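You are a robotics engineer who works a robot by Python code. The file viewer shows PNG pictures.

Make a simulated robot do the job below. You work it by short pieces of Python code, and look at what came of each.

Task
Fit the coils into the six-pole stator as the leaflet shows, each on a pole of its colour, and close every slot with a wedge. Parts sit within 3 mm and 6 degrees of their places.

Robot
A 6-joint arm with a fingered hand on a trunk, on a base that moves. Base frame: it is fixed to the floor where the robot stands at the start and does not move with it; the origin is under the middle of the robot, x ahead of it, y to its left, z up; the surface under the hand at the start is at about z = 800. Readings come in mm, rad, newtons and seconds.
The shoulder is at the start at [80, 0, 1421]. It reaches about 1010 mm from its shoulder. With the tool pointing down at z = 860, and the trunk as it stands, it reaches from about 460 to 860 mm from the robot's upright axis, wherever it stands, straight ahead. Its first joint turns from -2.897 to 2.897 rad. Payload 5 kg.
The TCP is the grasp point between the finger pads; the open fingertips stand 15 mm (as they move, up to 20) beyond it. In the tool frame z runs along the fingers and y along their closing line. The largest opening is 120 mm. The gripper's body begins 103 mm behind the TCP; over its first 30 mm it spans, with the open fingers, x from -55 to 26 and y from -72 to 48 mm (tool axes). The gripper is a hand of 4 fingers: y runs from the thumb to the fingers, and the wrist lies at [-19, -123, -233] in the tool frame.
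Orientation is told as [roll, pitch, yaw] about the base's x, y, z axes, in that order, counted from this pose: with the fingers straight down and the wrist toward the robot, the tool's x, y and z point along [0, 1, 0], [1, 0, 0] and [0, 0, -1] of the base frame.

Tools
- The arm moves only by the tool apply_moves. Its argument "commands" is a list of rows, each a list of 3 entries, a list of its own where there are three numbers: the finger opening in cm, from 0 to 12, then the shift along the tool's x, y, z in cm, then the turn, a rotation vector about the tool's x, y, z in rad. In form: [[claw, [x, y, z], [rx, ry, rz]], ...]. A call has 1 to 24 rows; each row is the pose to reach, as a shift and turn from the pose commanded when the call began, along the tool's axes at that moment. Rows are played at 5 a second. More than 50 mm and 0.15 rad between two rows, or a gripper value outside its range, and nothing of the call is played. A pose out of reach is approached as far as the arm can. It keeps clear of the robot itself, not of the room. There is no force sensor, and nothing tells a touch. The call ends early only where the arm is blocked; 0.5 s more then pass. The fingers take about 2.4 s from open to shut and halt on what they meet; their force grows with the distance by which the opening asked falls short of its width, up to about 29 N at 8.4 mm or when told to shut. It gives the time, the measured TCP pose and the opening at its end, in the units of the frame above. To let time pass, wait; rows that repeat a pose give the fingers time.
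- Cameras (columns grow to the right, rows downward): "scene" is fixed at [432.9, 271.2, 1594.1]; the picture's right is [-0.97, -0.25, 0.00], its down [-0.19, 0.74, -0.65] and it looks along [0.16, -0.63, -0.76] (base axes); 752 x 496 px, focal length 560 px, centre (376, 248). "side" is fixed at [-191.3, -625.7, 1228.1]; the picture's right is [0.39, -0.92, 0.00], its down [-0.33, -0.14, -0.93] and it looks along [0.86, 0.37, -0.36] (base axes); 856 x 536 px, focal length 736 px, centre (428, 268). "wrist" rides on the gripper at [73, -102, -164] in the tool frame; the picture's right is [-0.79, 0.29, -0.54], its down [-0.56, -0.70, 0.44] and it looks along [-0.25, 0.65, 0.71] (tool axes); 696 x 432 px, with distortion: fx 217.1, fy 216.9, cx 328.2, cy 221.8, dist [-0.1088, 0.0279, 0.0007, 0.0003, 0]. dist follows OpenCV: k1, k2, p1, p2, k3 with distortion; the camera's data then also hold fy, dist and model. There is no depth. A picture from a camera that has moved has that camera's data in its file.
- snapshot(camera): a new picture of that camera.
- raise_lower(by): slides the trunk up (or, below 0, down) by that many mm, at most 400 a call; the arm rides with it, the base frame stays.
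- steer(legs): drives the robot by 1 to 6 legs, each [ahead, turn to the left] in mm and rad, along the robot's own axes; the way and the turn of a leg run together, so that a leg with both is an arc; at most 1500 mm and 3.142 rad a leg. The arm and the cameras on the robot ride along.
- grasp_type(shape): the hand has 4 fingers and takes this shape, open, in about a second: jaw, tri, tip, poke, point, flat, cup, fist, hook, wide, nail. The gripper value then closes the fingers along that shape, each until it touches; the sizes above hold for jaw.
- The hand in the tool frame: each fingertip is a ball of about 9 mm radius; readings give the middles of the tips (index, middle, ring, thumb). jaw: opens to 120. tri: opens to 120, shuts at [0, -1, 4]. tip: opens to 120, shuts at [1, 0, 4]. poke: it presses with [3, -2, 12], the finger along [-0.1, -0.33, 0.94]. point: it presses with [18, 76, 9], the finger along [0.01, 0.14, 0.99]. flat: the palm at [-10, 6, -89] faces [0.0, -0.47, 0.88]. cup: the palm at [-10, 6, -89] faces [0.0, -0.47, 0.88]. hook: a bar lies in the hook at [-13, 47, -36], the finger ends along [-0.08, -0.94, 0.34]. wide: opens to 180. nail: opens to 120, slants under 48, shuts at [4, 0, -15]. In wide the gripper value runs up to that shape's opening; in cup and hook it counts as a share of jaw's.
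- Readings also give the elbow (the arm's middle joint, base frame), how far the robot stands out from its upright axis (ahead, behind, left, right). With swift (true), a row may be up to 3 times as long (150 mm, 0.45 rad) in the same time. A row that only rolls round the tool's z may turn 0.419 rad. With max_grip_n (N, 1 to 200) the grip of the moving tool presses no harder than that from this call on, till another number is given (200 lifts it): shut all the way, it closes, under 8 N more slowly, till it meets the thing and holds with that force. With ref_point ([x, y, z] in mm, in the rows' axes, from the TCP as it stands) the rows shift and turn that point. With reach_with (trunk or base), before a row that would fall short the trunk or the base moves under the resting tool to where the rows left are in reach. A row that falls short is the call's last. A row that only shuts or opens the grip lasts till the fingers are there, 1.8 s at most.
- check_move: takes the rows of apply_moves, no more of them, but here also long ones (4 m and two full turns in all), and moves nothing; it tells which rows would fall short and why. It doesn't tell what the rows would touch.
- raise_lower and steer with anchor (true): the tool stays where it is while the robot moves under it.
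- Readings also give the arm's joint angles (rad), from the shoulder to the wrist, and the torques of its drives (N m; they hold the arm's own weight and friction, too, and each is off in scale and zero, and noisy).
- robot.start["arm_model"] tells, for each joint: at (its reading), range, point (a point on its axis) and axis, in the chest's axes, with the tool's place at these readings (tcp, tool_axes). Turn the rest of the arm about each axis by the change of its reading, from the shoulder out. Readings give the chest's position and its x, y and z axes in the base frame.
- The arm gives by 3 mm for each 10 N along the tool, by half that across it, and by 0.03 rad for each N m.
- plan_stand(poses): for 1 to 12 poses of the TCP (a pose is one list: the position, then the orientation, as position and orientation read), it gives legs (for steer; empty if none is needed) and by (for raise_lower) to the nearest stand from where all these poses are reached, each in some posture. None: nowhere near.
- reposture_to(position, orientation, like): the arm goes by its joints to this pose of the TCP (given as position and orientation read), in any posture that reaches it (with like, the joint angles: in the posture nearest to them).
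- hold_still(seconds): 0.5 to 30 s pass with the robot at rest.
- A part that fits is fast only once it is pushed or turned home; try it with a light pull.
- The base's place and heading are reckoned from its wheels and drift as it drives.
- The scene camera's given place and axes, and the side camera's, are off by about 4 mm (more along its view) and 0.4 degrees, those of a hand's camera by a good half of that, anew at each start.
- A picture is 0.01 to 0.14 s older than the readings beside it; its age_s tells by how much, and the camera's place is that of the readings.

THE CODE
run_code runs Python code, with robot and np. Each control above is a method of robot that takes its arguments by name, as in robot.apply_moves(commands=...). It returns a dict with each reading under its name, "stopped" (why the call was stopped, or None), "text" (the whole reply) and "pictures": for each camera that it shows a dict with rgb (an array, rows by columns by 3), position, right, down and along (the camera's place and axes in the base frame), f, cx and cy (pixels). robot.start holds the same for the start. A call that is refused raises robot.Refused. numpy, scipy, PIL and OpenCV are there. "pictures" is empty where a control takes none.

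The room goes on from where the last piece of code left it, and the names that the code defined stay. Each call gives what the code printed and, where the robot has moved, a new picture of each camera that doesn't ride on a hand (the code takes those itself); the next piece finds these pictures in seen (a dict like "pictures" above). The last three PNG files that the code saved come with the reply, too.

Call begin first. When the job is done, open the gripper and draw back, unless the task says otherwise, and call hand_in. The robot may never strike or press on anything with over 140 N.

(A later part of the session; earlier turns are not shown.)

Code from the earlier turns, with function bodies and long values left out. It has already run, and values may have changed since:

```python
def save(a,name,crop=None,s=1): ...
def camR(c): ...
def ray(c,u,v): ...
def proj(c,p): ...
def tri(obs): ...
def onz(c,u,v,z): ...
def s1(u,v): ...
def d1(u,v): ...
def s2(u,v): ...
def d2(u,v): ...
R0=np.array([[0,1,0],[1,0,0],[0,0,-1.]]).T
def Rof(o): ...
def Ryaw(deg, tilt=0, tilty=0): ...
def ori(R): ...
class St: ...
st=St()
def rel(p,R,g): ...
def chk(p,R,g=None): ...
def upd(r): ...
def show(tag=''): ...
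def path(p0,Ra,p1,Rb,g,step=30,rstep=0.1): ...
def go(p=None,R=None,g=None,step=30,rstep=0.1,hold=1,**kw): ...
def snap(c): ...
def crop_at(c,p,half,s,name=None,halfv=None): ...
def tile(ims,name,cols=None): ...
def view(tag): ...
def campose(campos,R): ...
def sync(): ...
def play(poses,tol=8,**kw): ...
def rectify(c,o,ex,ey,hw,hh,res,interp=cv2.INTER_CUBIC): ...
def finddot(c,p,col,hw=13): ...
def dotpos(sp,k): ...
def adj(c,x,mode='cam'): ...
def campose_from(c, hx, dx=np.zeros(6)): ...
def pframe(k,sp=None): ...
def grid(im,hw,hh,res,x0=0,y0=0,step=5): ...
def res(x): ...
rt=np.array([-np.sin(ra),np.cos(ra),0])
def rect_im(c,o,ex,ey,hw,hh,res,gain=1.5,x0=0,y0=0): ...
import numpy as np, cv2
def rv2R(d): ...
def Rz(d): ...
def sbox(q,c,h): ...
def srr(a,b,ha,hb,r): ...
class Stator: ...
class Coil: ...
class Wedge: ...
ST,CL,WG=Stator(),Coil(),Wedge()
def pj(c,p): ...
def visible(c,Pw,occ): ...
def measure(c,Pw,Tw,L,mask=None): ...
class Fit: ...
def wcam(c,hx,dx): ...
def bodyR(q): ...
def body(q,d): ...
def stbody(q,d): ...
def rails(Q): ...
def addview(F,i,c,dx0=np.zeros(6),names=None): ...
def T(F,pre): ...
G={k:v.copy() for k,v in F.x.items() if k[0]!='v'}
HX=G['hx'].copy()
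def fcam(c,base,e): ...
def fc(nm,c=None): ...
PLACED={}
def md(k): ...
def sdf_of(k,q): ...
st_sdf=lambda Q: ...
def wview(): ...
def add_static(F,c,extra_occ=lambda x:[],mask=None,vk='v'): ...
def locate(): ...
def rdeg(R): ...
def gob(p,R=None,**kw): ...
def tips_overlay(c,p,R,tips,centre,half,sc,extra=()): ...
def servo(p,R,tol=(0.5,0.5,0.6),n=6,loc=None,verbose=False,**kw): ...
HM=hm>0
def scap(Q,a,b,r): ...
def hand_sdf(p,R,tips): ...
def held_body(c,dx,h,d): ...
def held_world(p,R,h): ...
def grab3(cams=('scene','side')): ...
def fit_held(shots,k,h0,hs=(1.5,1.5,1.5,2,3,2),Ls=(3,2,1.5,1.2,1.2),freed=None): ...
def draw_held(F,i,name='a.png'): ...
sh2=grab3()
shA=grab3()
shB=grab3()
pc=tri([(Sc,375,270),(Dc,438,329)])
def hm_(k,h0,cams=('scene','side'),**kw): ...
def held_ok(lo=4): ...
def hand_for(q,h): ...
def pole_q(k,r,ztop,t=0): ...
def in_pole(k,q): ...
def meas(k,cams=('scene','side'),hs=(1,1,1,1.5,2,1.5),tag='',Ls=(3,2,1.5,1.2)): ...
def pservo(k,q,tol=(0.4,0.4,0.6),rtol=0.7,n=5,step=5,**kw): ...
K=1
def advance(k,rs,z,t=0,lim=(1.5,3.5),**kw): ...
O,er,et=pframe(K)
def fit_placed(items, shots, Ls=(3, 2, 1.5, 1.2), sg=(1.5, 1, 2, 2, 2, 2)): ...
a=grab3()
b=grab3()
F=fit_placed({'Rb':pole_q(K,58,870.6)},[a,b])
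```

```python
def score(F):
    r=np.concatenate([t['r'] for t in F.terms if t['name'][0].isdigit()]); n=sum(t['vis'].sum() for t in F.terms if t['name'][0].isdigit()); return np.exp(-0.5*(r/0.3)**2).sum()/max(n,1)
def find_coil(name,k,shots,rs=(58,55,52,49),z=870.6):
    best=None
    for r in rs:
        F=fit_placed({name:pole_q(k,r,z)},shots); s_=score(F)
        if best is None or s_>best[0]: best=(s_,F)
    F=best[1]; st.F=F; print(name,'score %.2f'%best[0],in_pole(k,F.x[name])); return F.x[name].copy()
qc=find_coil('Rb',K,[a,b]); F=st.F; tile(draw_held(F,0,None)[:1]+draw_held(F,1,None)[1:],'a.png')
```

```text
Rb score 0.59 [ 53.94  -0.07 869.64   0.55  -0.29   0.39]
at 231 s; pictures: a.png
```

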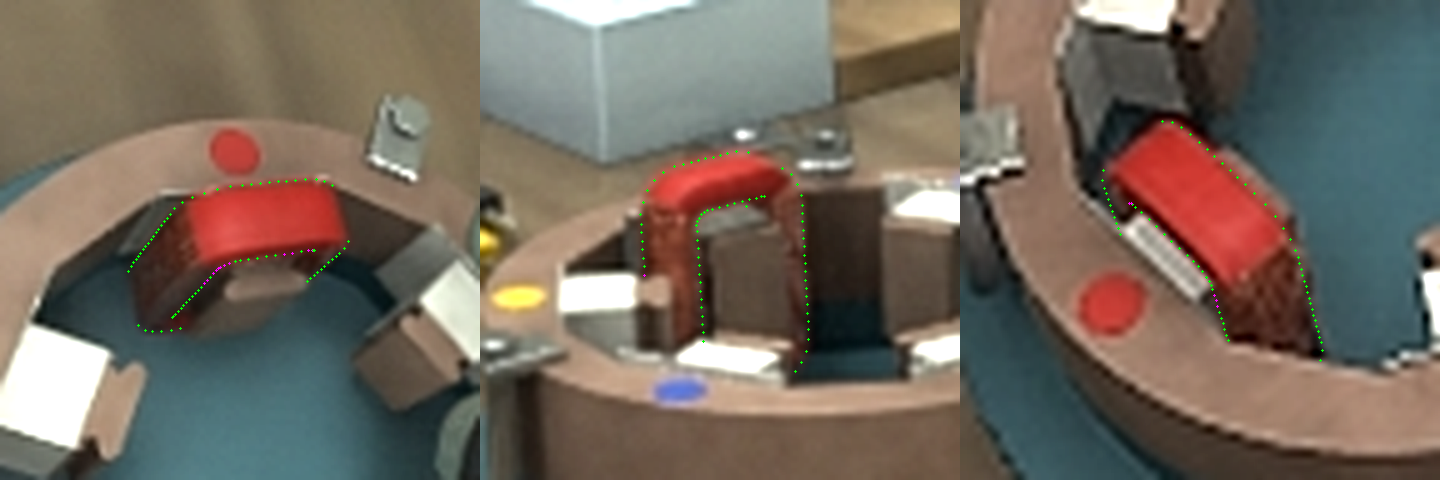

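```python
PLACED['Rb']=qc
qg=pole_q(K,53.8,870.0); Hn=np.array([-0.7,-0.4,-0.6,0,0,0])
p,R=hand_for(qg,Hn); gob([680,-130,915],Ryaw(20)); gob(p+[0,0,25],R); servo(p+[0,0,14],R,n=3); servo(p,R,n=4,step=4,tol=(.5,.5,.4))
del PLACED['Rb']; st.k='Rb'; st.H=Hn.copy(); meas(K,tag='open')
go(g=0.0,hold=4,max_grip_n=4); meas(K,tag='shut'); print(st.r['fingertips'])
go(hold=8); meas(K,tag='shut'); print(st.r['fingertips']); draw_held(st.F,0);
```

```text
servo 3 err(tool) [-0.51  0.38  0.18] [-0.15  0.07 -0.1 ] bias [-1.06  0.27 -1.84]
servo 3 err(tool) [ 0.4  -0.49 -0.31] [-0.2   0.08 -0.11] bias [-0.17  0.32 -1.29]
open pole r,t,z,yaw,lean,roll [ 53.74   0.22 869.67  -0.29   0.28   0.82] h [-0.27 -0.56 -1.26 -0.17  0.08 -0.79] [(64, 0.35), (66, 0.11), (56, 0.21)]
shut pole r,t,z,yaw,lean,roll [ 52.77   0.58 869.2   -0.68  -0.39   0.82] h [-1.34 -0.24 -1.92 -0.56 -0.62 -0.77] [(61, 0.18), (39, 0.13), (53, 0.2)]
[[10.2, 12.6, 4.9], [-11.3, 14.1, 5.2], [-32.9, -7.5, -72.6], [-0.3, -17.9, 3.8]]
shut pole r,t,z,yaw,lean,roll [ 52.7    0.64 869.07  -0.64  -0.49   0.93] h [-1.4  -0.17 -2.04 -0.53 -0.72 -0.89] [(63, 0.2), (39, 0.12), (54, 0.23)]
[[10.2, 12.6, 4.9], [-11.3, 14.1, 5.2], [-32.9, -7.5, -72.6], [-0.3, -17.9, 3.8]]
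at 243 s; pictures: scene, side, a.png
```

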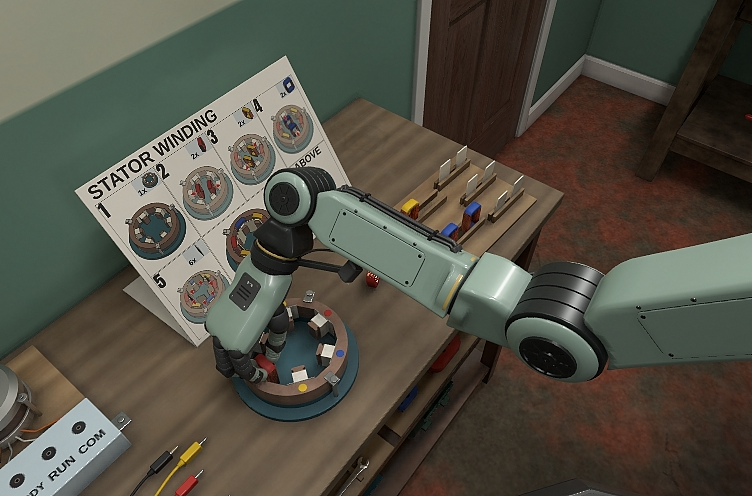

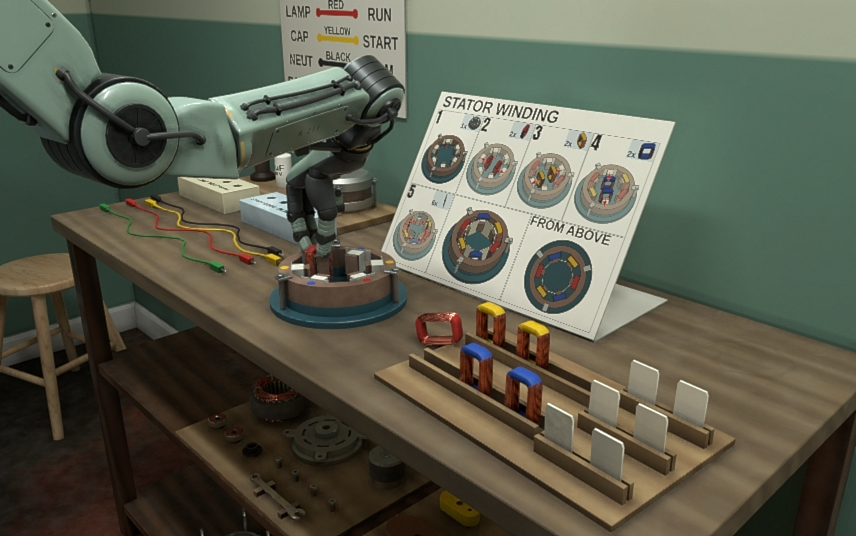

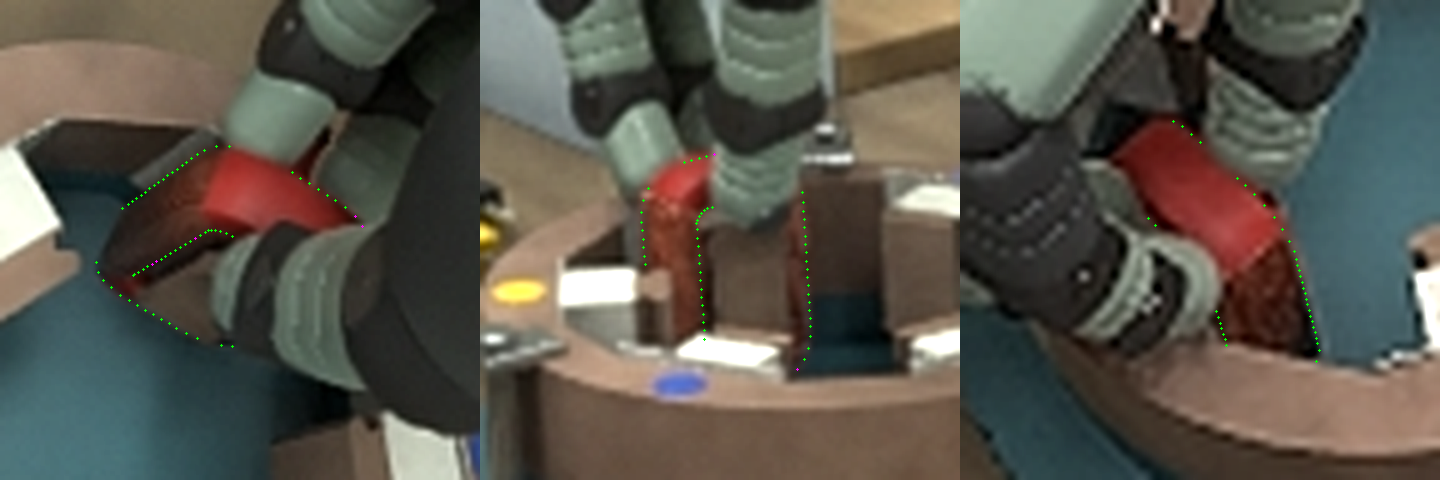

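```python
p1=st.tp.copy()
for dr,dz in ((0,1.3),(2,1.3),(4,1.3),(5,1.3)):
    gob(p1+er*dr+[0,0,dz],step=1,hold=2); meas(K,tag='%g'%dr)
```

```text
0 pole r,t,z,yaw,lean,roll [ 52.56  -0.21 870.27  -1.28  -0.11  -0.  ] h [-1.34  0.17 -1.54 -1.17 -0.32  0.01] [(64, 0.23), (40, 0.14), (53, 0.21)]
2 pole r,t,z,yaw,lean,roll [ 54.62  -0.14 870.05  -1.89   0.06  -0.46] h [-1.41 -0.16 -1.61 -1.78 -0.14  0.48] [(60, 0.19), (33, 0.11), (55, 0.27)]
4 pole r,t,z,yaw,lean,roll [ 56.67   0.27 870.35  -1.35  -0.1   -0.23] h [-1.56 -0.11 -1.48 -1.25 -0.25  0.24] [(57, 0.11), (32, 0.18), (53, 0.19)]
5 pole r,t,z,yaw,lean,roll [ 57.31   0.64 869.73  -1.32   0.18   0.38] h [-1.54 -0.15 -1.45 -1.2  -0.02 -0.36] [(56, 0.09), (30, 0.19), (54, 0.2)]
at 247 s; pictures: scene, side
```

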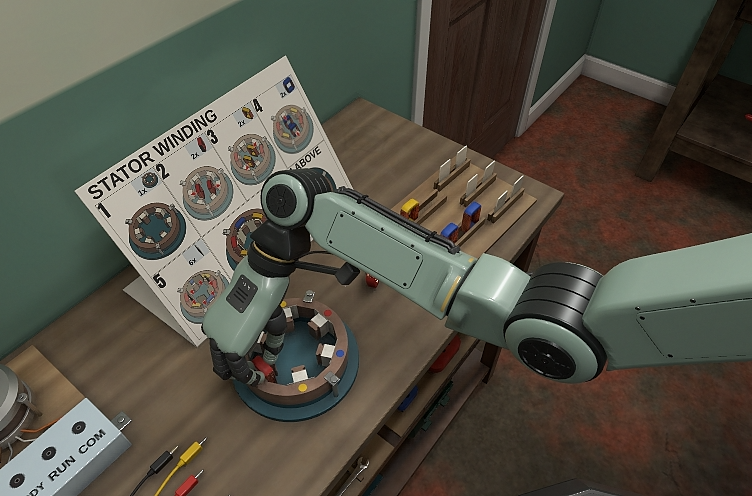

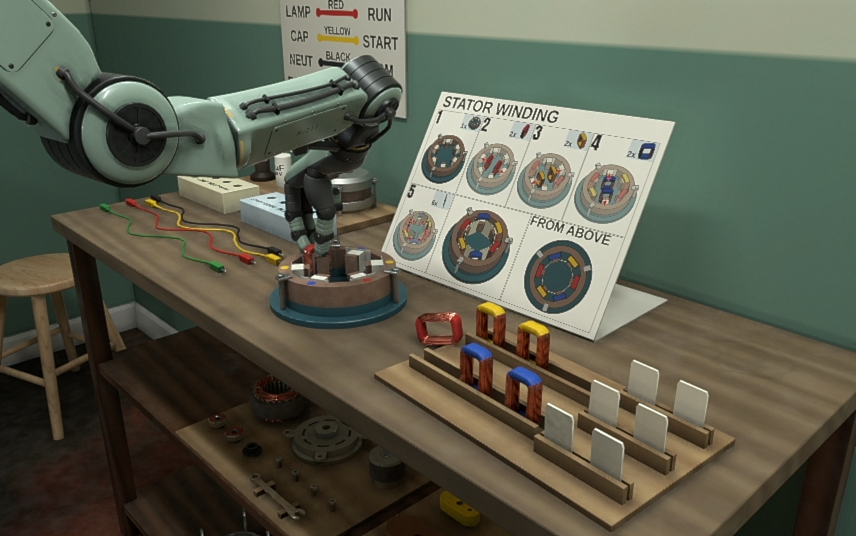

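```python
gob(p1+er*5.8+[0,0,1.3]-et*0.3,step=1,hold=2); meas(K)
gob(p1+er*5.8+[0,0,0.2]-et*0.3,step=1,hold=2); meas(K)
go(g=2.2,hold=3); meas(K,tag='open')
gob(st.tp+[0,0,30],step=5,hold=1)
gob([690,-120,915],Ryaw(20),hold=2); a=grab3()
gob([680,-200,925],Ryaw(-10),hold=2); b=grab3()
qc=find_coil('Rb',K,[a,b],z=869.5); PLACED['Rb']=qc; F=st.F; tile(draw_held(F,0,None)[:1]+draw_held(F,1,None)[1:],'a.png')
```

```text
pole r,t,z,yaw,lean,roll [ 58.28   0.52 870.16  -0.32   1.78   0.15] h [-1.65 -0.15 -1.58 -0.22  1.61 -0.16] [(57, 0.13), (32, 0.2), (52, 0.2)]
 pole r,t,z,yaw,lean,roll [ 58.16   0.29 869.71  -0.34   1.19  -0.06] h [-1.67 -0.27 -1.34 -0.26  1.02  0.07] [(55, 0.09), (31, 0.21), (54, 0.19)]
open pole r,t,z,yaw,lean,roll [ 56.56   0.51 869.44   0.22  -0.31   0.11] h [-3.46 -0.11 -1.19  0.32 -0.47 -0.1 ] [(58, 0.07), (57, 0.18), (57, 0.18)]
Rb score 0.66 [ 56.39   0.56 869.58  -0.41  -0.34   0.51]
at 256 s; pictures: scene, side, a.png
```

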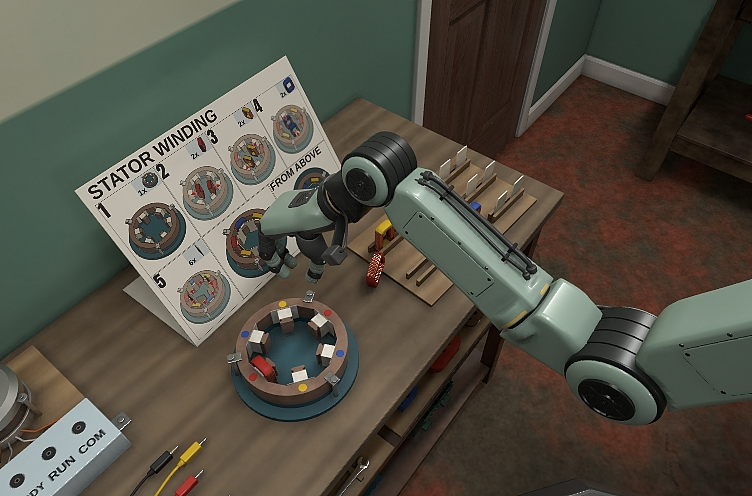

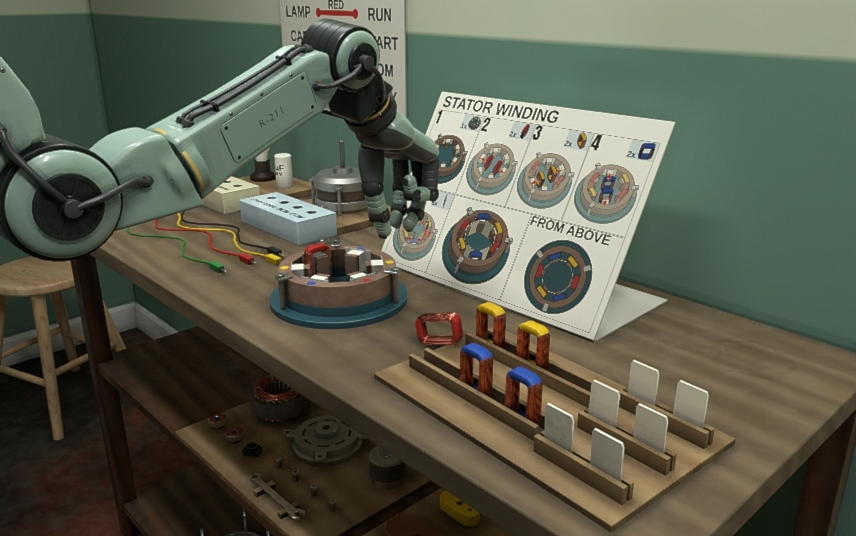

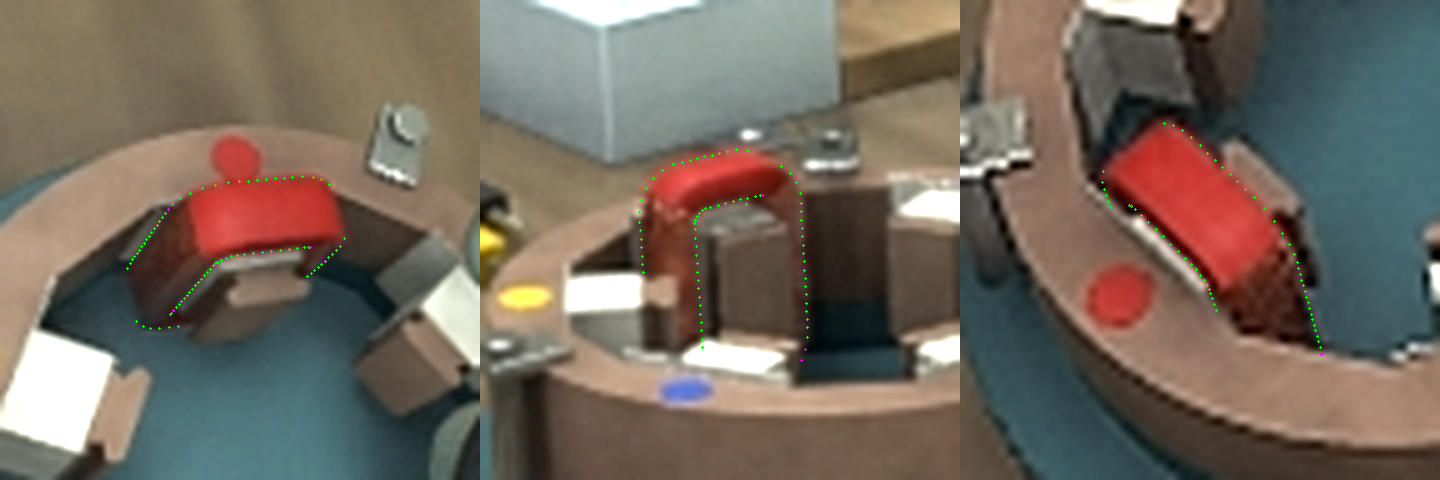

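```python
def pole_ql(k,r,z,t=0,lean=0):
    q=pole_q(k,r,z,t); O,er,et=pframe(k); q[4]=lean*np.sign(bodyR(q)[:,0]@er); return q
def regrip(name,k,qc,N=4,hz=-0.9):
    q=qc.copy(); q[2]=869.5; q[3:]=pole_q(k,0,0)[3:]; Hn=np.array([-1.2,-0.4,hz,0,0,0]); p,R=hand_for(q,Hn)
    gob(p+[0,0,30],R,g=2.6); servo(p+[0,0,13],R,n=3,tol=(.7,.7,.7)); servo(p,R,n=4,step=4,tol=(.6,.6,.4))
    PLACED.pop(name,None); st.k=name; st.H=Hn.copy()
    go(g=0.0,hold=5,max_grip_n=N); meas(k,tag='shut')
def seat(k,r0):
    Href=st.H.copy()
    for r,z,l in ((r0,871.0,0),(min(r0,55.3),871.0,-1.5),(55.8,870.8,-2),(56.5,870.6,-2),(57.0,870.4,-2),(57.1,869.3,-2)):
        p,R=hand_for(pole_ql(k,r,z,0,l),Href); gob(p,R,step=1.5,rstep=0.01,hold=2); meas(k,tag='%g'%r)
        st.b=st.b+np.clip(st.lp-p,-1,1)*0.4
regrip('Rb',K,qc); seat(K,56)
go(g=2.2,hold=3); meas(K,tag='open')
```

```text
servo 2 err(tool) [-0.47 -0.15 -0.26] [ 0.22 -0.03 -0.2 ] bias [-1.72  0.5  -2.07]
servo 4 err(tool) [-0.3   0.12  0.03] [ 0.16 -0.01 -0.2 ] bias [-1.38  0.33 -1.59]
shut pole r,t,z,yaw,lean,roll [ 56.63  -0.02 869.54   1.43   0.13  -0.01] h [-0.96 -0.82 -0.82  1.63  0.34 -0.13] [(55, 0.1), (27, 0.21), (55, 0.24)]
56 pole r,t,z,yaw,lean,roll [ 56.28   0.14 870.09   0.22   1.82   1.12] h [-0.84 -0.17 -1.04  2.13  2.25 -1.16] [(58, 0.18), (32, 0.1), (53, 0.27)]
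55.3 pole r,t,z,yaw,lean,roll [ 55.99   0.52 871.35   0.2    0.38   1.2 ] h [-1.04 -0.24 -0.8   2.11  2.15 -1.24] [(60, 0.12), (31, 0.12), (56, 0.25)]
55.8 pole r,t,z,yaw,lean,roll [ 55.96   0.03 870.66  -0.02  -0.64   0.74] h [-0.87 -0.12 -1.04  1.89  1.96 -0.79] [(60, 0.12), (32, 0.14), (54, 0.34)]
56.5 pole r,t,z,yaw,lean,roll [ 56.71   0.12 870.3    0.22  -0.25   0.65] h [-0.88 -0.51 -0.94  2.13  2.26 -0.7 ] [(59, 0.11), (30, 0.13), (57, 0.23)]
57 pole r,t,z,yaw,lean,roll [ 56.7    0.07 870.23   0.29  -0.32   0.61] h [-0.86 -0.59 -0.96  2.2   2.21 -0.67] [(59, 0.09), (30, 0.17), (58, 0.24)]
57.1 pole r,t,z,yaw,lean,roll [ 56.66   0.06 869.66  -0.3   -0.21   0.6 ] h [-0.96 -0.47 -0.94  1.61  2.27 -0.68] [(59, 0.13), (29, 0.12), (54, 0.2)]
open pole r,t,z,yaw,lean,roll [ 56.95  -0.08 869.49   0.62  -0.45   0.35] h [-1.09 -0.66 -1.37  2.51  2.03 -0.37] [(60, 0.08), (56, 0.09), (56, 0.16)]
at 273 s; pictures: scene, side
```

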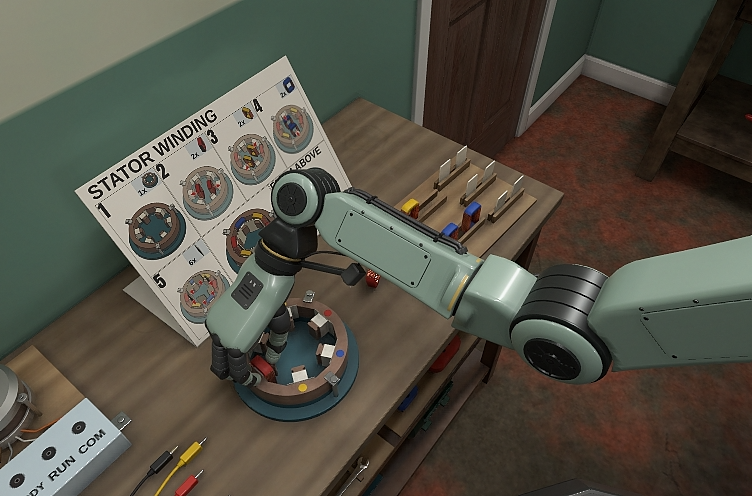

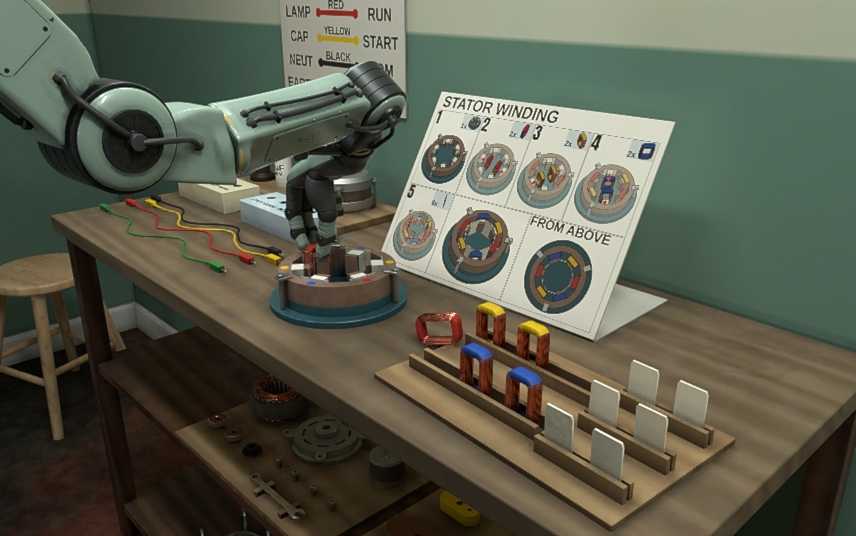

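```python
PLACED['Rb']=pole_q(K,57.1,869.5)
gob(st.tp+[0,0,35],step=5,hold=1); gob([680,-150,930],Ryaw(20)); gob([660,-300,910],Ryaw(-10),hold=2); shC=grab3()
def fit_free(p0,Rf,shots,fixed,Ls=(4,3,2,1.5,1.2),occ=lambda x:[]):
    F=Fit(); F.par('c',np.r_[p0,0,0,0],[3,3,3,5,5,5])
    bd=lambda x:(x['c'][:3],rv2R(x['c'][3:])@Rf,G['cd'])
    for i,c in enumerate(shots):
        F.par('v%d'%i,np.zeros(6),[.5,.5,.5,.07,.07,.07]); cam=lambda x,c=c,i=i:wcam(c,HX,x['v%d'%i])
        F.term(['v%d'%i,'c'],cam,bd,CL,mask=HM,name='%d_wrist'%i,occ=occ)
    for n,cc in fixed.items(): F.term(['c'],lambda x,cc=cc:cc,bd,CL,name='0_'+n,occ=occ)
    F.run(Ls); p_,R_,_=bd(F.x); return score(F),p_,R_,F
res_=[]
for yaw in (-62,-56,-50):
    for roll in (78,84,90,96,102):
        res_.append(fit_free(pc[0],Rz(yaw)@rv2R([roll,0,0]),[shA['w'],shB['w'],shC['w']],{n:sh2[n] for n in ('scene','side')}))
res_.sort(key=lambda a:-a[0])
for s_,p_,R_,F in res_[:3]: print(round(s_,2),p_,R_[:,0],R_[:,2])
_,pF,RF,F=res_[0]; tile(draw_held(F,0,None)+draw_held(F,1,None)+draw_held(F,2,None),'a.png',3)
```

```text
0.28 [ 591.62 -302.05  823.48] [ 0.49 -0.87  0.04] [-0.82 -0.44  0.37]
0.27 [ 585.53 -306.09  824.09] [ 0.66 -0.75  0.02] [-0.75 -0.66  0.03]
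0.27 [ 590.7  -302.84  821.32] [ 0.63 -0.77  0.03] [-0.74 -0.59  0.33]
at 279 s; pictures: scene, side, a.png
```

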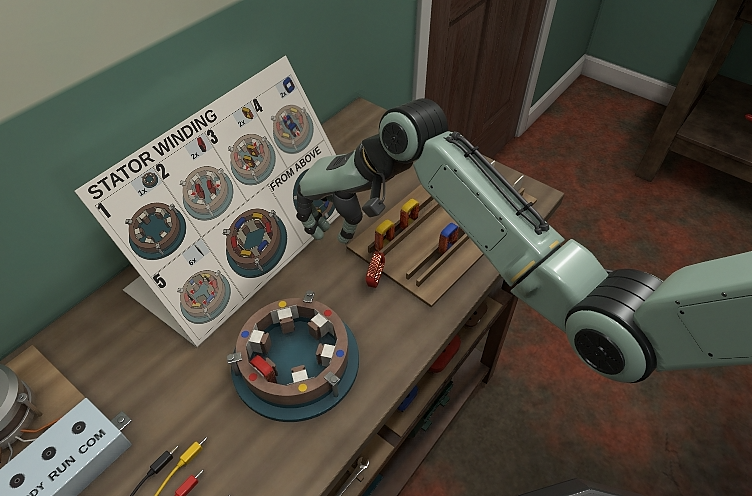

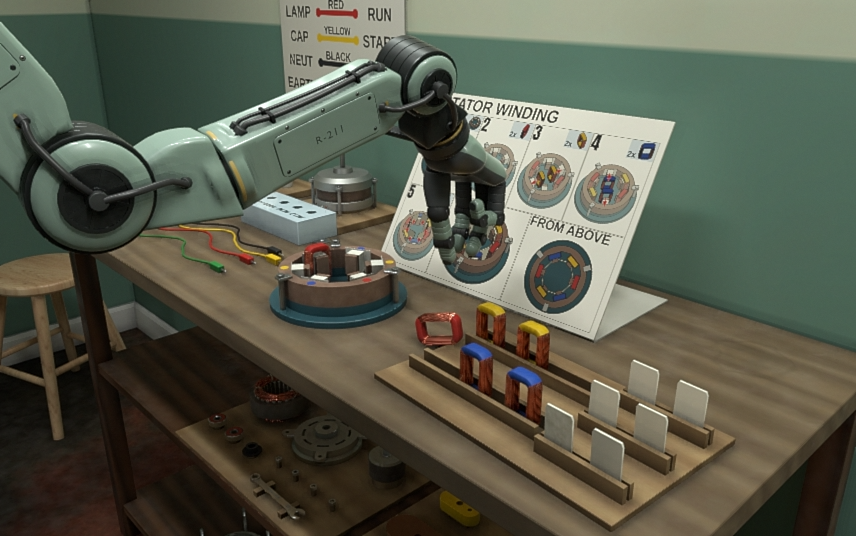

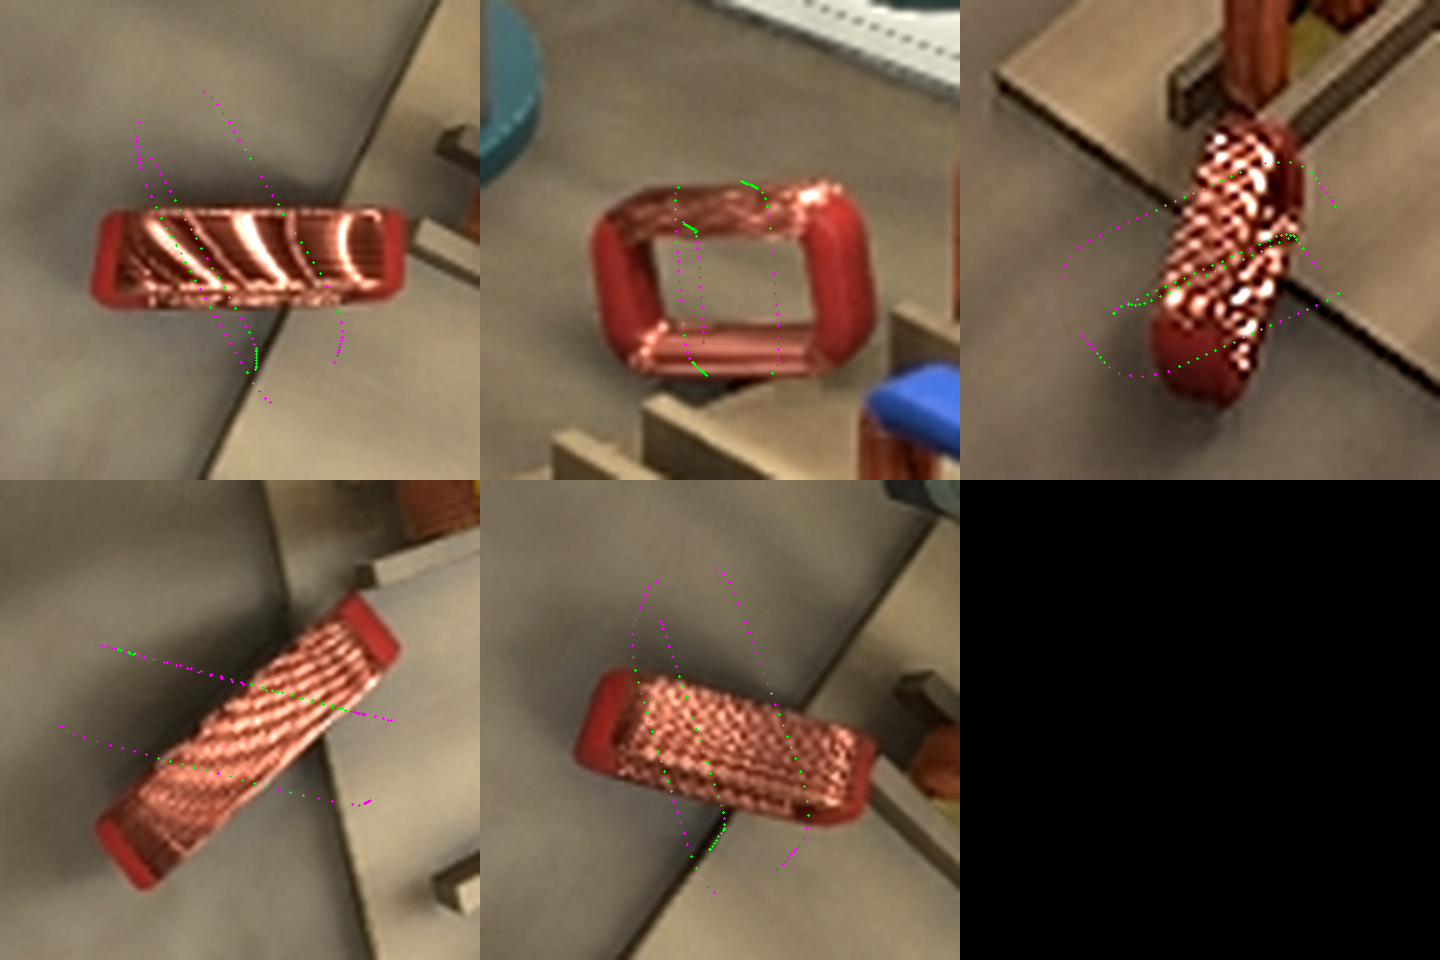

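```python
res_=[]
for yaw in (-6,0,6,12):
    for roll in (76,82):
        res_.append(fit_free(pc[0],Rz(yaw)@rv2R([roll,0,0]),[shA['w'],shB['w'],shC['w']],{n:sh2[n] for n in ('scene','side')}))
res_.sort(key=lambda a:-a[0])
for s_,p_,R_,F in res_[:3]: print(round(s_,2),p_,R_[:,0],R_[:,2])
_,pF,RF,F=res_[0]; tile(draw_held(F,0,None),'a.png',3)
```

```text
0.55 [ 588.07 -305.25  824.68] [ 0.99 -0.06 -0.09] [-0.04 -0.98  0.21]
0.55 [ 588.07 -305.25  824.67] [ 0.99 -0.06 -0.09] [-0.04 -0.98  0.21]
0.54 [ 588.06 -305.25  824.68] [ 0.99 -0.06 -0.09] [-0.04 -0.98  0.21]
at 279 s; pictures: a.png
```

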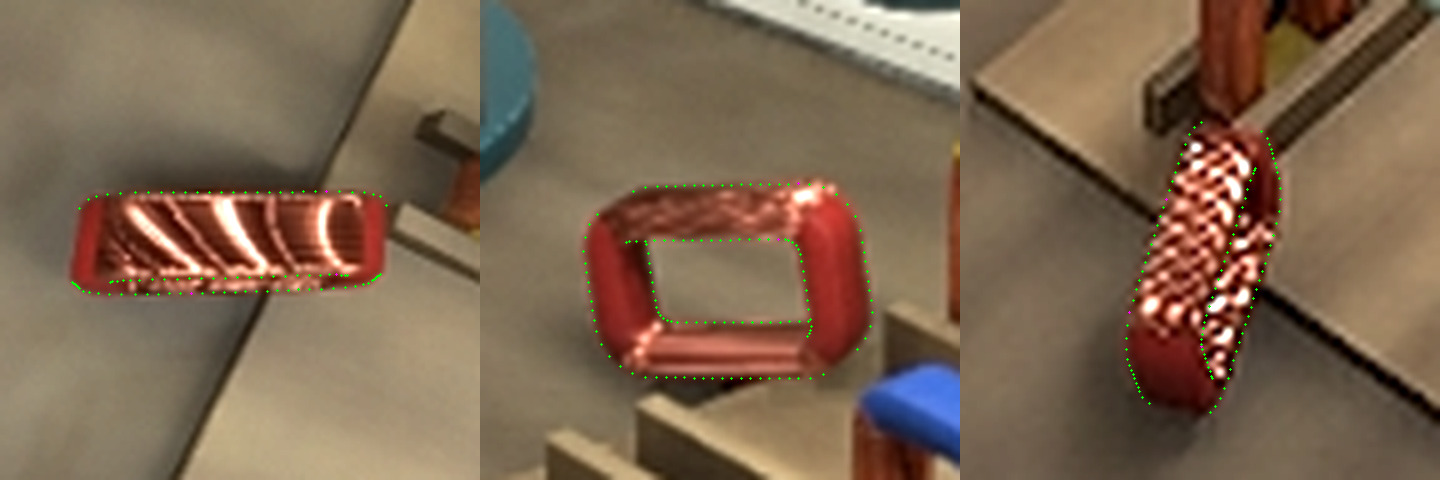

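```python
def h_of(phi,tcp_b): return np.r_[rv2R([phi,0,0])@(np.array([0,0,G['cd'][1]])-tcp_b),0,0,phi]
def hand_for_body(pb,Rb,h):
    Hf=Rb@bodyR(h).T; return pb+Rb[:,2]*G['cd'][1]-Hf@h[:3],Hf@R0
def loc_read(): 
    p,R=locate(); return p,R
hA=h_of(90,np.array([1.0,18.0,-2.0])); p,R=hand_for_body(pF,RF,hA); print(p,np.degrees(ori(R)))
gob(p+[0,0,70],R,g=3.0); servo(p-R[:,2]*24,R,n=4,step=10); servo(p,R,n=4,step=5,tol=(.7,.7,.6))
st.k='Ra'; st.H=hA.copy()
def measb(tag='',cams=('scene','side'),hs=(1.5,1.5,1.5,2,2,2)):
    sh=grab3(cams); F=fit_held([sh],st.k,st.H,hs=hs); st.H=F.x['h'].copy(); pb,Rb,_=held_body(sh['w'],F.x['v0'],st.H,md(st.k)[1]); st.pb,st.Rb=pb,Rb
    print(tag,'centre',pb,'n',Rb[:,0],'u',Rb[:,2],'h',st.H,'score %.2f'%score(F),[a[1:] for a in F.stats() if a[0][0]=='0']); return pb,Rb
measb('open'); draw_held(st.F,0);
```

```text
[ 591.02 -299.67  841.68] [-12.16   5.41  -3.39]
servo 3 err(tool) [0.17 0.04 0.06] [ 0.08 -0.15 -0.22] bias [-1.09  1.5   0.07]
servo 4 err(tool) [-1.11  0.79  0.39] [ 0.07 -0.16 -0.28] bias [-0.81  0.7  -0.75]
open centre [ 587.73 -305.06  825.06] n [ 0.99 -0.07 -0.09] u [-0.05 -0.97  0.23] h [ -2.3  -30.84 -16.51  -0.52   0.27  88.59] score 0.51 [(37, 0.38), (41, 0.25), (48, 0.12)]
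at 286 s; pictures: scene, side, a.png
```

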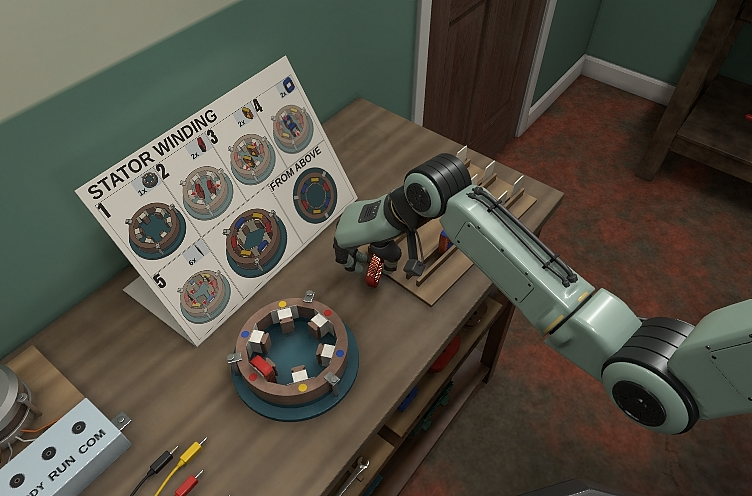

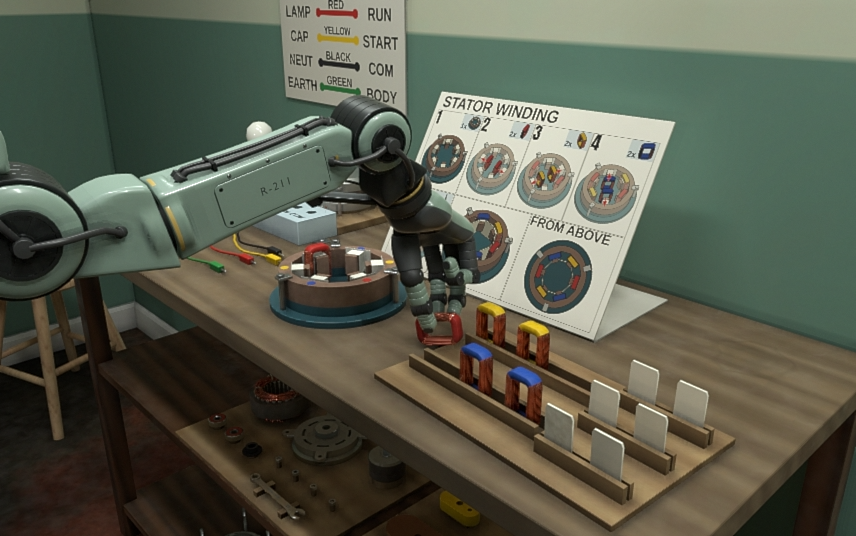

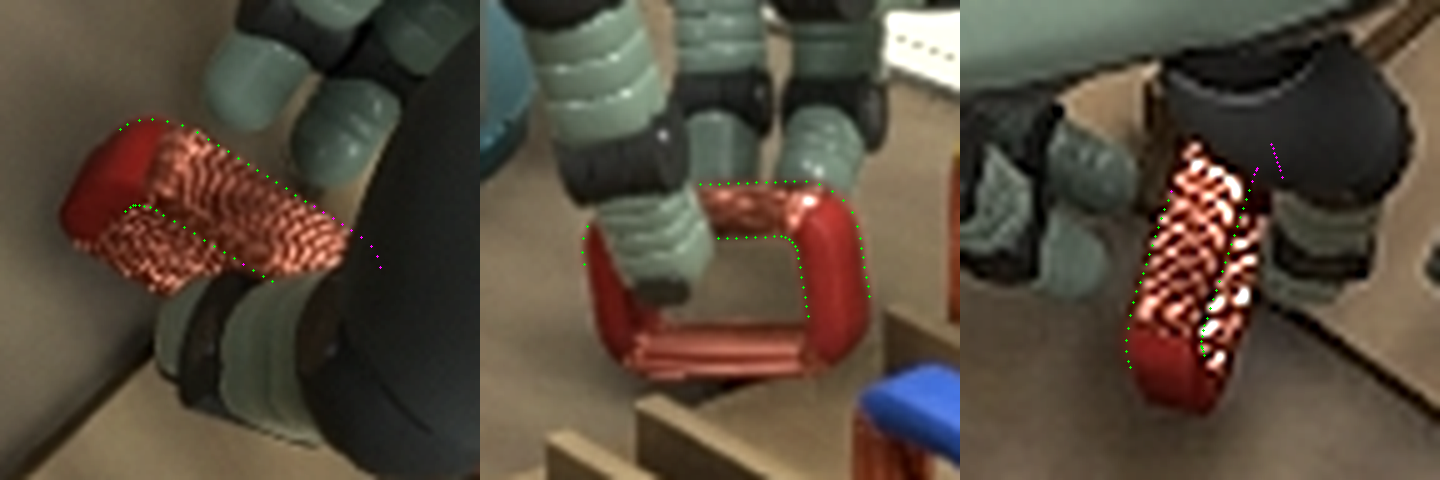

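```python
def rails(Q): return np.maximum(Q[...,2]-823.5,Q@rt+32)
go(g=0.0,hold=5,max_grip_n=6); measb('shut')
gob(st.tp+[0,0,10],step=2.5,hold=3); held_ok(); measb('lift')
pB=np.array([570,-232,800.8+19.2]); RB=Rz(-27.2)@rv2R([90,0,0])
p,R=hand_for_body(pB+[0,0,14],RB,st.H); gob(p,R,step=6,rstep=0.04,hold=2); held_ok(); measb('over'); draw_held(st.F,0);
```

```text
shut centre [ 588.7  -304.65  824.73] n [ 0.99 -0.12 -0.09] u [-0.1  -0.97  0.22] h [ -3.01 -30.34 -16.83  -3.9    1.    89.33] score 0.61 [(39, 0.26), (44, 0.23), (73, 0.21)]
lift centre [ 588.55 -304.83  834.68] n [ 0.99 -0.12 -0.1 ] u [-0.1  -0.97  0.2 ] h [ -2.97 -30.19 -17.8   -4.46   1.76  90.78] score 0.66 [(64, 0.2), (56, 0.25), (105, 0.17)]
over centre [ 569.76 -233.23  833.45] n [ 0.89 -0.45  0.01] u [-0.45 -0.89 -0.  ] h [ -2.57 -30.28 -18.42  -3.41   0.82  91.07] score 0.64 [(58, 0.14), (64, 0.3), (94, 0.21)]
at 293 s; pictures: scene, side, a.png
```

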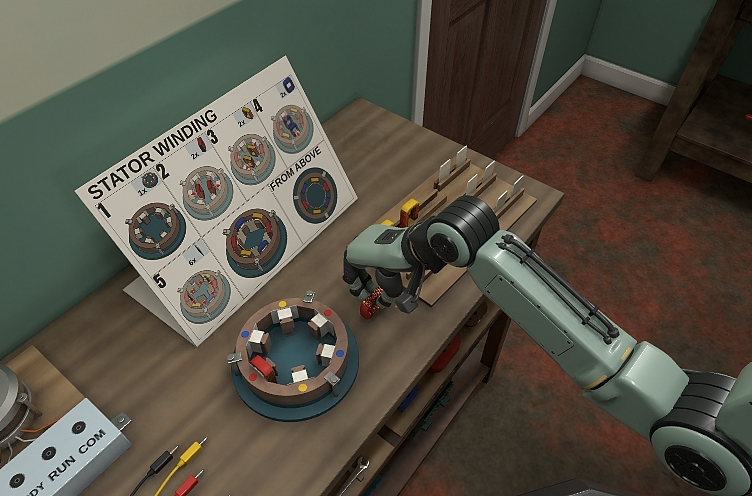

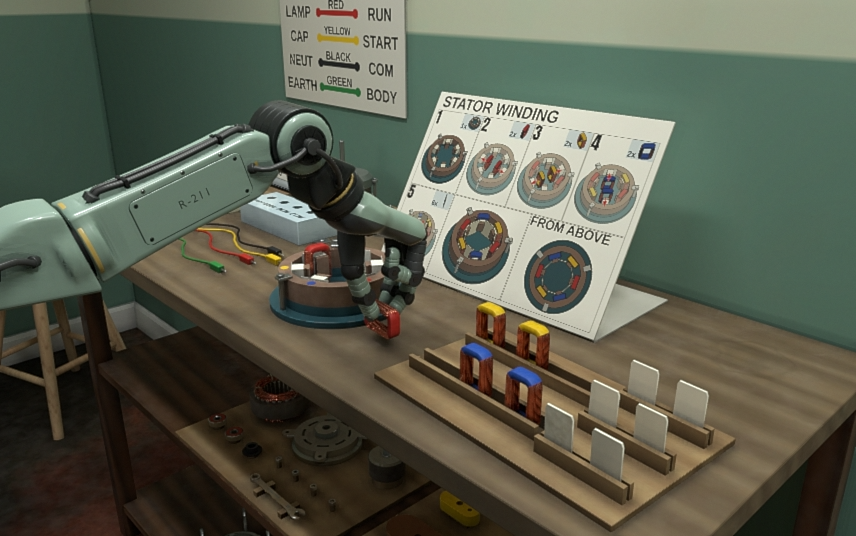

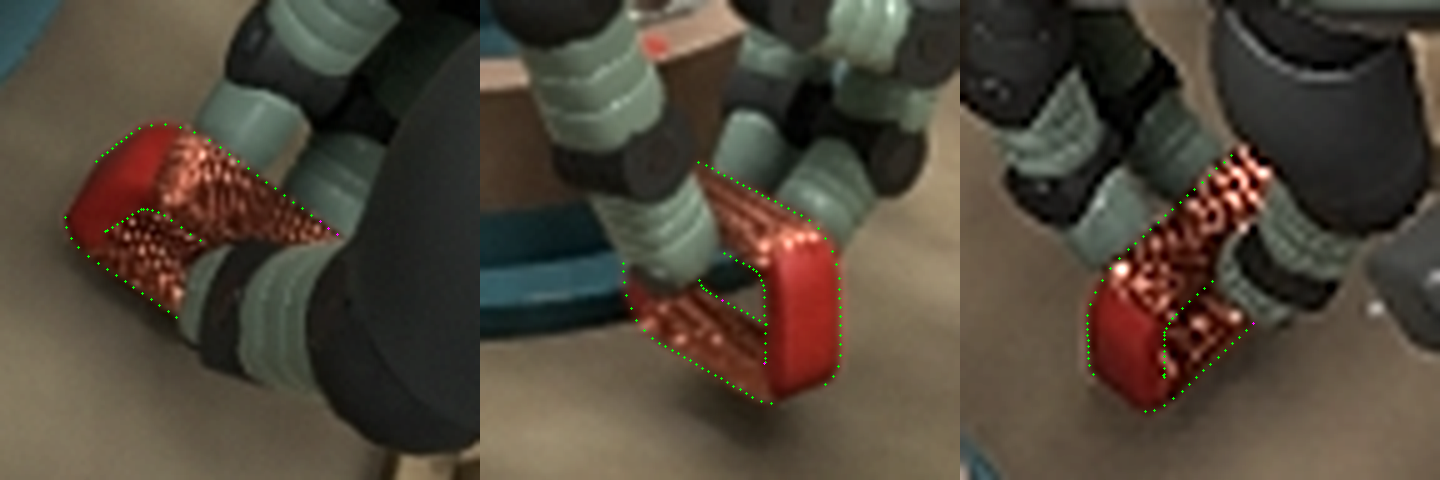

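```python
Href=st.H.copy()
for dz in (4,1.5,0.3,-0.7):
    p,R=hand_for_body(pB+[0,0,dz],RB,Href); gob(p,R,step=3,hold=2); measb('%g'%dz); st.b=st.b+np.clip(st.lp-p,-1,1)*0.3
go(g=3.0,hold=3); pB2,RB2=measb('open')
gob(st.tp+[0,0,35],step=7)
phi=50; e_r=np.array([0,np.sin(np.radians(phi)),np.cos(np.radians(phi))]); e_t=np.array([0,np.cos(np.radians(phi)),-np.sin(np.radians(phi))])
tcp_b=np.array([1.5,7.4,17.9])+e_r*(2.7+5.0)+e_t*2.0; hB=h_of(phi,tcp_b)
p,R=hand_for_body(pB2,RB2,hB); print(p,np.degrees(ori(R)),chk(p,R)['text'][:200])
qa=G['Ra']; pU,RU,_=body(qa,G['cd'])
for dz in (0,30):
    p2,R2=hand_for_body(pU+[0,0,dz],RU,hB); print(p2,np.degrees(ori(R2)),robot.check_move(commands=[rel(p,R,3),rel(p2,R2,3)])['text'][:200])
```

```text
4 centre [ 569.51 -232.92  824.22] n [ 0.89 -0.45 -0.03] u [-0.45 -0.89  0.01] h [ -2.47 -30.32 -18.53  -4.84   3.3   90.64] score 0.65 [(49, 0.19), (48, 0.16), (72, 0.18)]
1.5 centre [ 569.74 -233.21  821.03] n [ 0.89 -0.46 -0.02] u [-0.46 -0.89  0.02] h [ -2.63 -30.41 -17.99  -4.86   2.55  89.78] score 0.64 [(41, 0.26), (46, 0.19), (55, 0.2)]
0.3 centre [ 570.35 -231.84  820.95] n [ 0.91 -0.42 -0.02] u [-0.42 -0.91  0.  ] h [ -1.61 -30.31 -18.32  -2.67   3.2   91.08] score 0.66 [(38, 0.11), (47, 0.26), (59, 0.14)]
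-0.7 centre [ 569.57 -232.33  819.56] n [ 0.91 -0.42 -0.03] u [-0.42 -0.91  0.  ] h [ -1.54 -30.65 -18.49  -3.07   4.08  90.81] score 0.62 [(41, 0.26), (46, 0.17), (55, 0.21)]
open centre [ 569.14 -231.65  820.27] n [ 0.92 -0.4  -0.03] u [-0.4  -0.92 -0.  ] h [ -1.35 -30.18 -17.28  -1.32   3.67  91.21] score 0.57 [(47, 0.24), (60, 0.17), (59, 0.26)]
[ 562.47 -252.02  834.76] [ 40.12   1.72 -23.31] every row is in reach
fingertips at the last pose, as now bent (base frame): [[588.0, -251.0, 836.0], [581.0, -267.0, 823.0], [528.0, -311.0, 863.0], [539.0, -240.0, 832.0]]
[ 516.9  -319.79  858.82] [-49.96  -0.21 -27.07] every row is in reach
fingertips at the last pose, as now bent (base frame): [[539.0, -328.0, 846.0], [533.0, -340.0, 864.0], [522.0, -290.0, 926.0], [492.0, -310.0, 856.0]]
[ 516.9  -319.79  888.82] [-49.96  -0.21 -27.07] every row is in reach
fingertips at the last pose, as now bent (base frame): [[539.0, -328.0, 876.0], [533.0, -340.0, 894.0], [522.0, -290.0, 956.0], [492.0, -310.0, 886.0]]
at 300 s; pictures: scene, side
```

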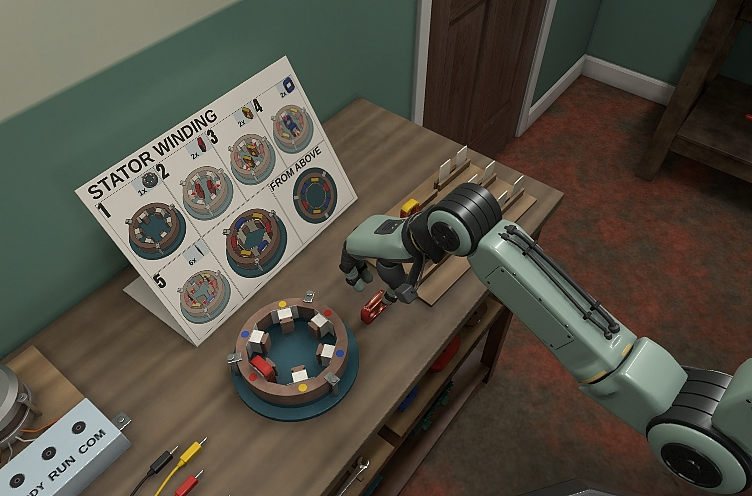

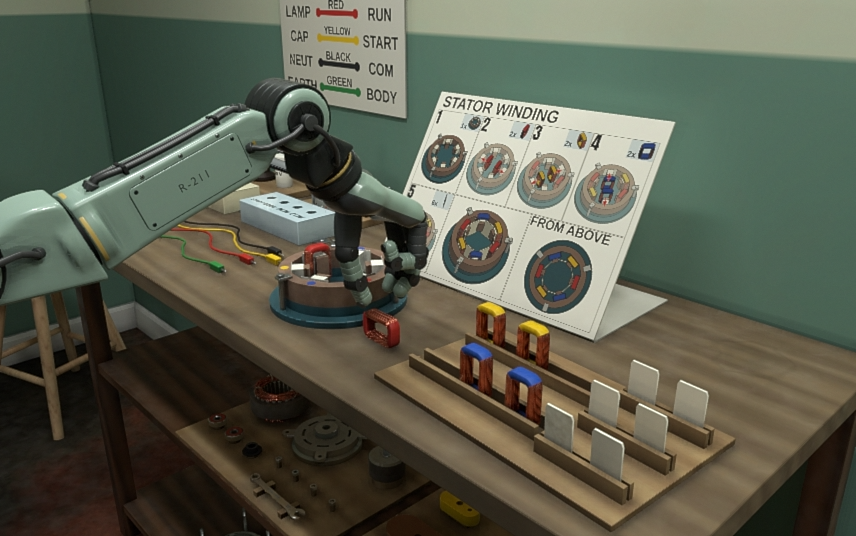

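```python
gob([610,-260,890],Ryaw(-27),hold=2); sh=grab3()
s_,pB3,RB3,F=fit_free(pB2,RB2,[sh['w']],{n:sh[n] for n in ('scene','side')},Ls=(2,1.5,1.2)); print(s_,pB3,RB3[:,0],RB3[:,2])
yawB=np.degrees(np.arctan2(RB3[1,0],RB3[0,0])); RB3=Rz(yawB)@rv2R([90,0,0]); 
p,R=hand_for_body(pB3,RB3,hB)
gob(p+[0,0,70],R,rstep=0.08); print(st.r['elbow'],st.r['joint angles'])
servo(p+[0,0,30],R,n=3,step=10,tol=(.8,.8,.8))
```

```text
0.577102071289441 [ 569.46 -232.26  819.99] [ 0.91 -0.42  0.  ] [-0.42 -0.91  0.03]
[160.5, -95.5, 1032.7] [0.86, 0.209, 0.0, 1.588, 0.82, -1.381, -0.173]
servo 3 err(tool) [ 0.22  0.05 -0.58] [-0.12 -0.03 -0.06] bias [ 0.83 -0.24 -0.95]
at 306 s; pictures: scene, side
```

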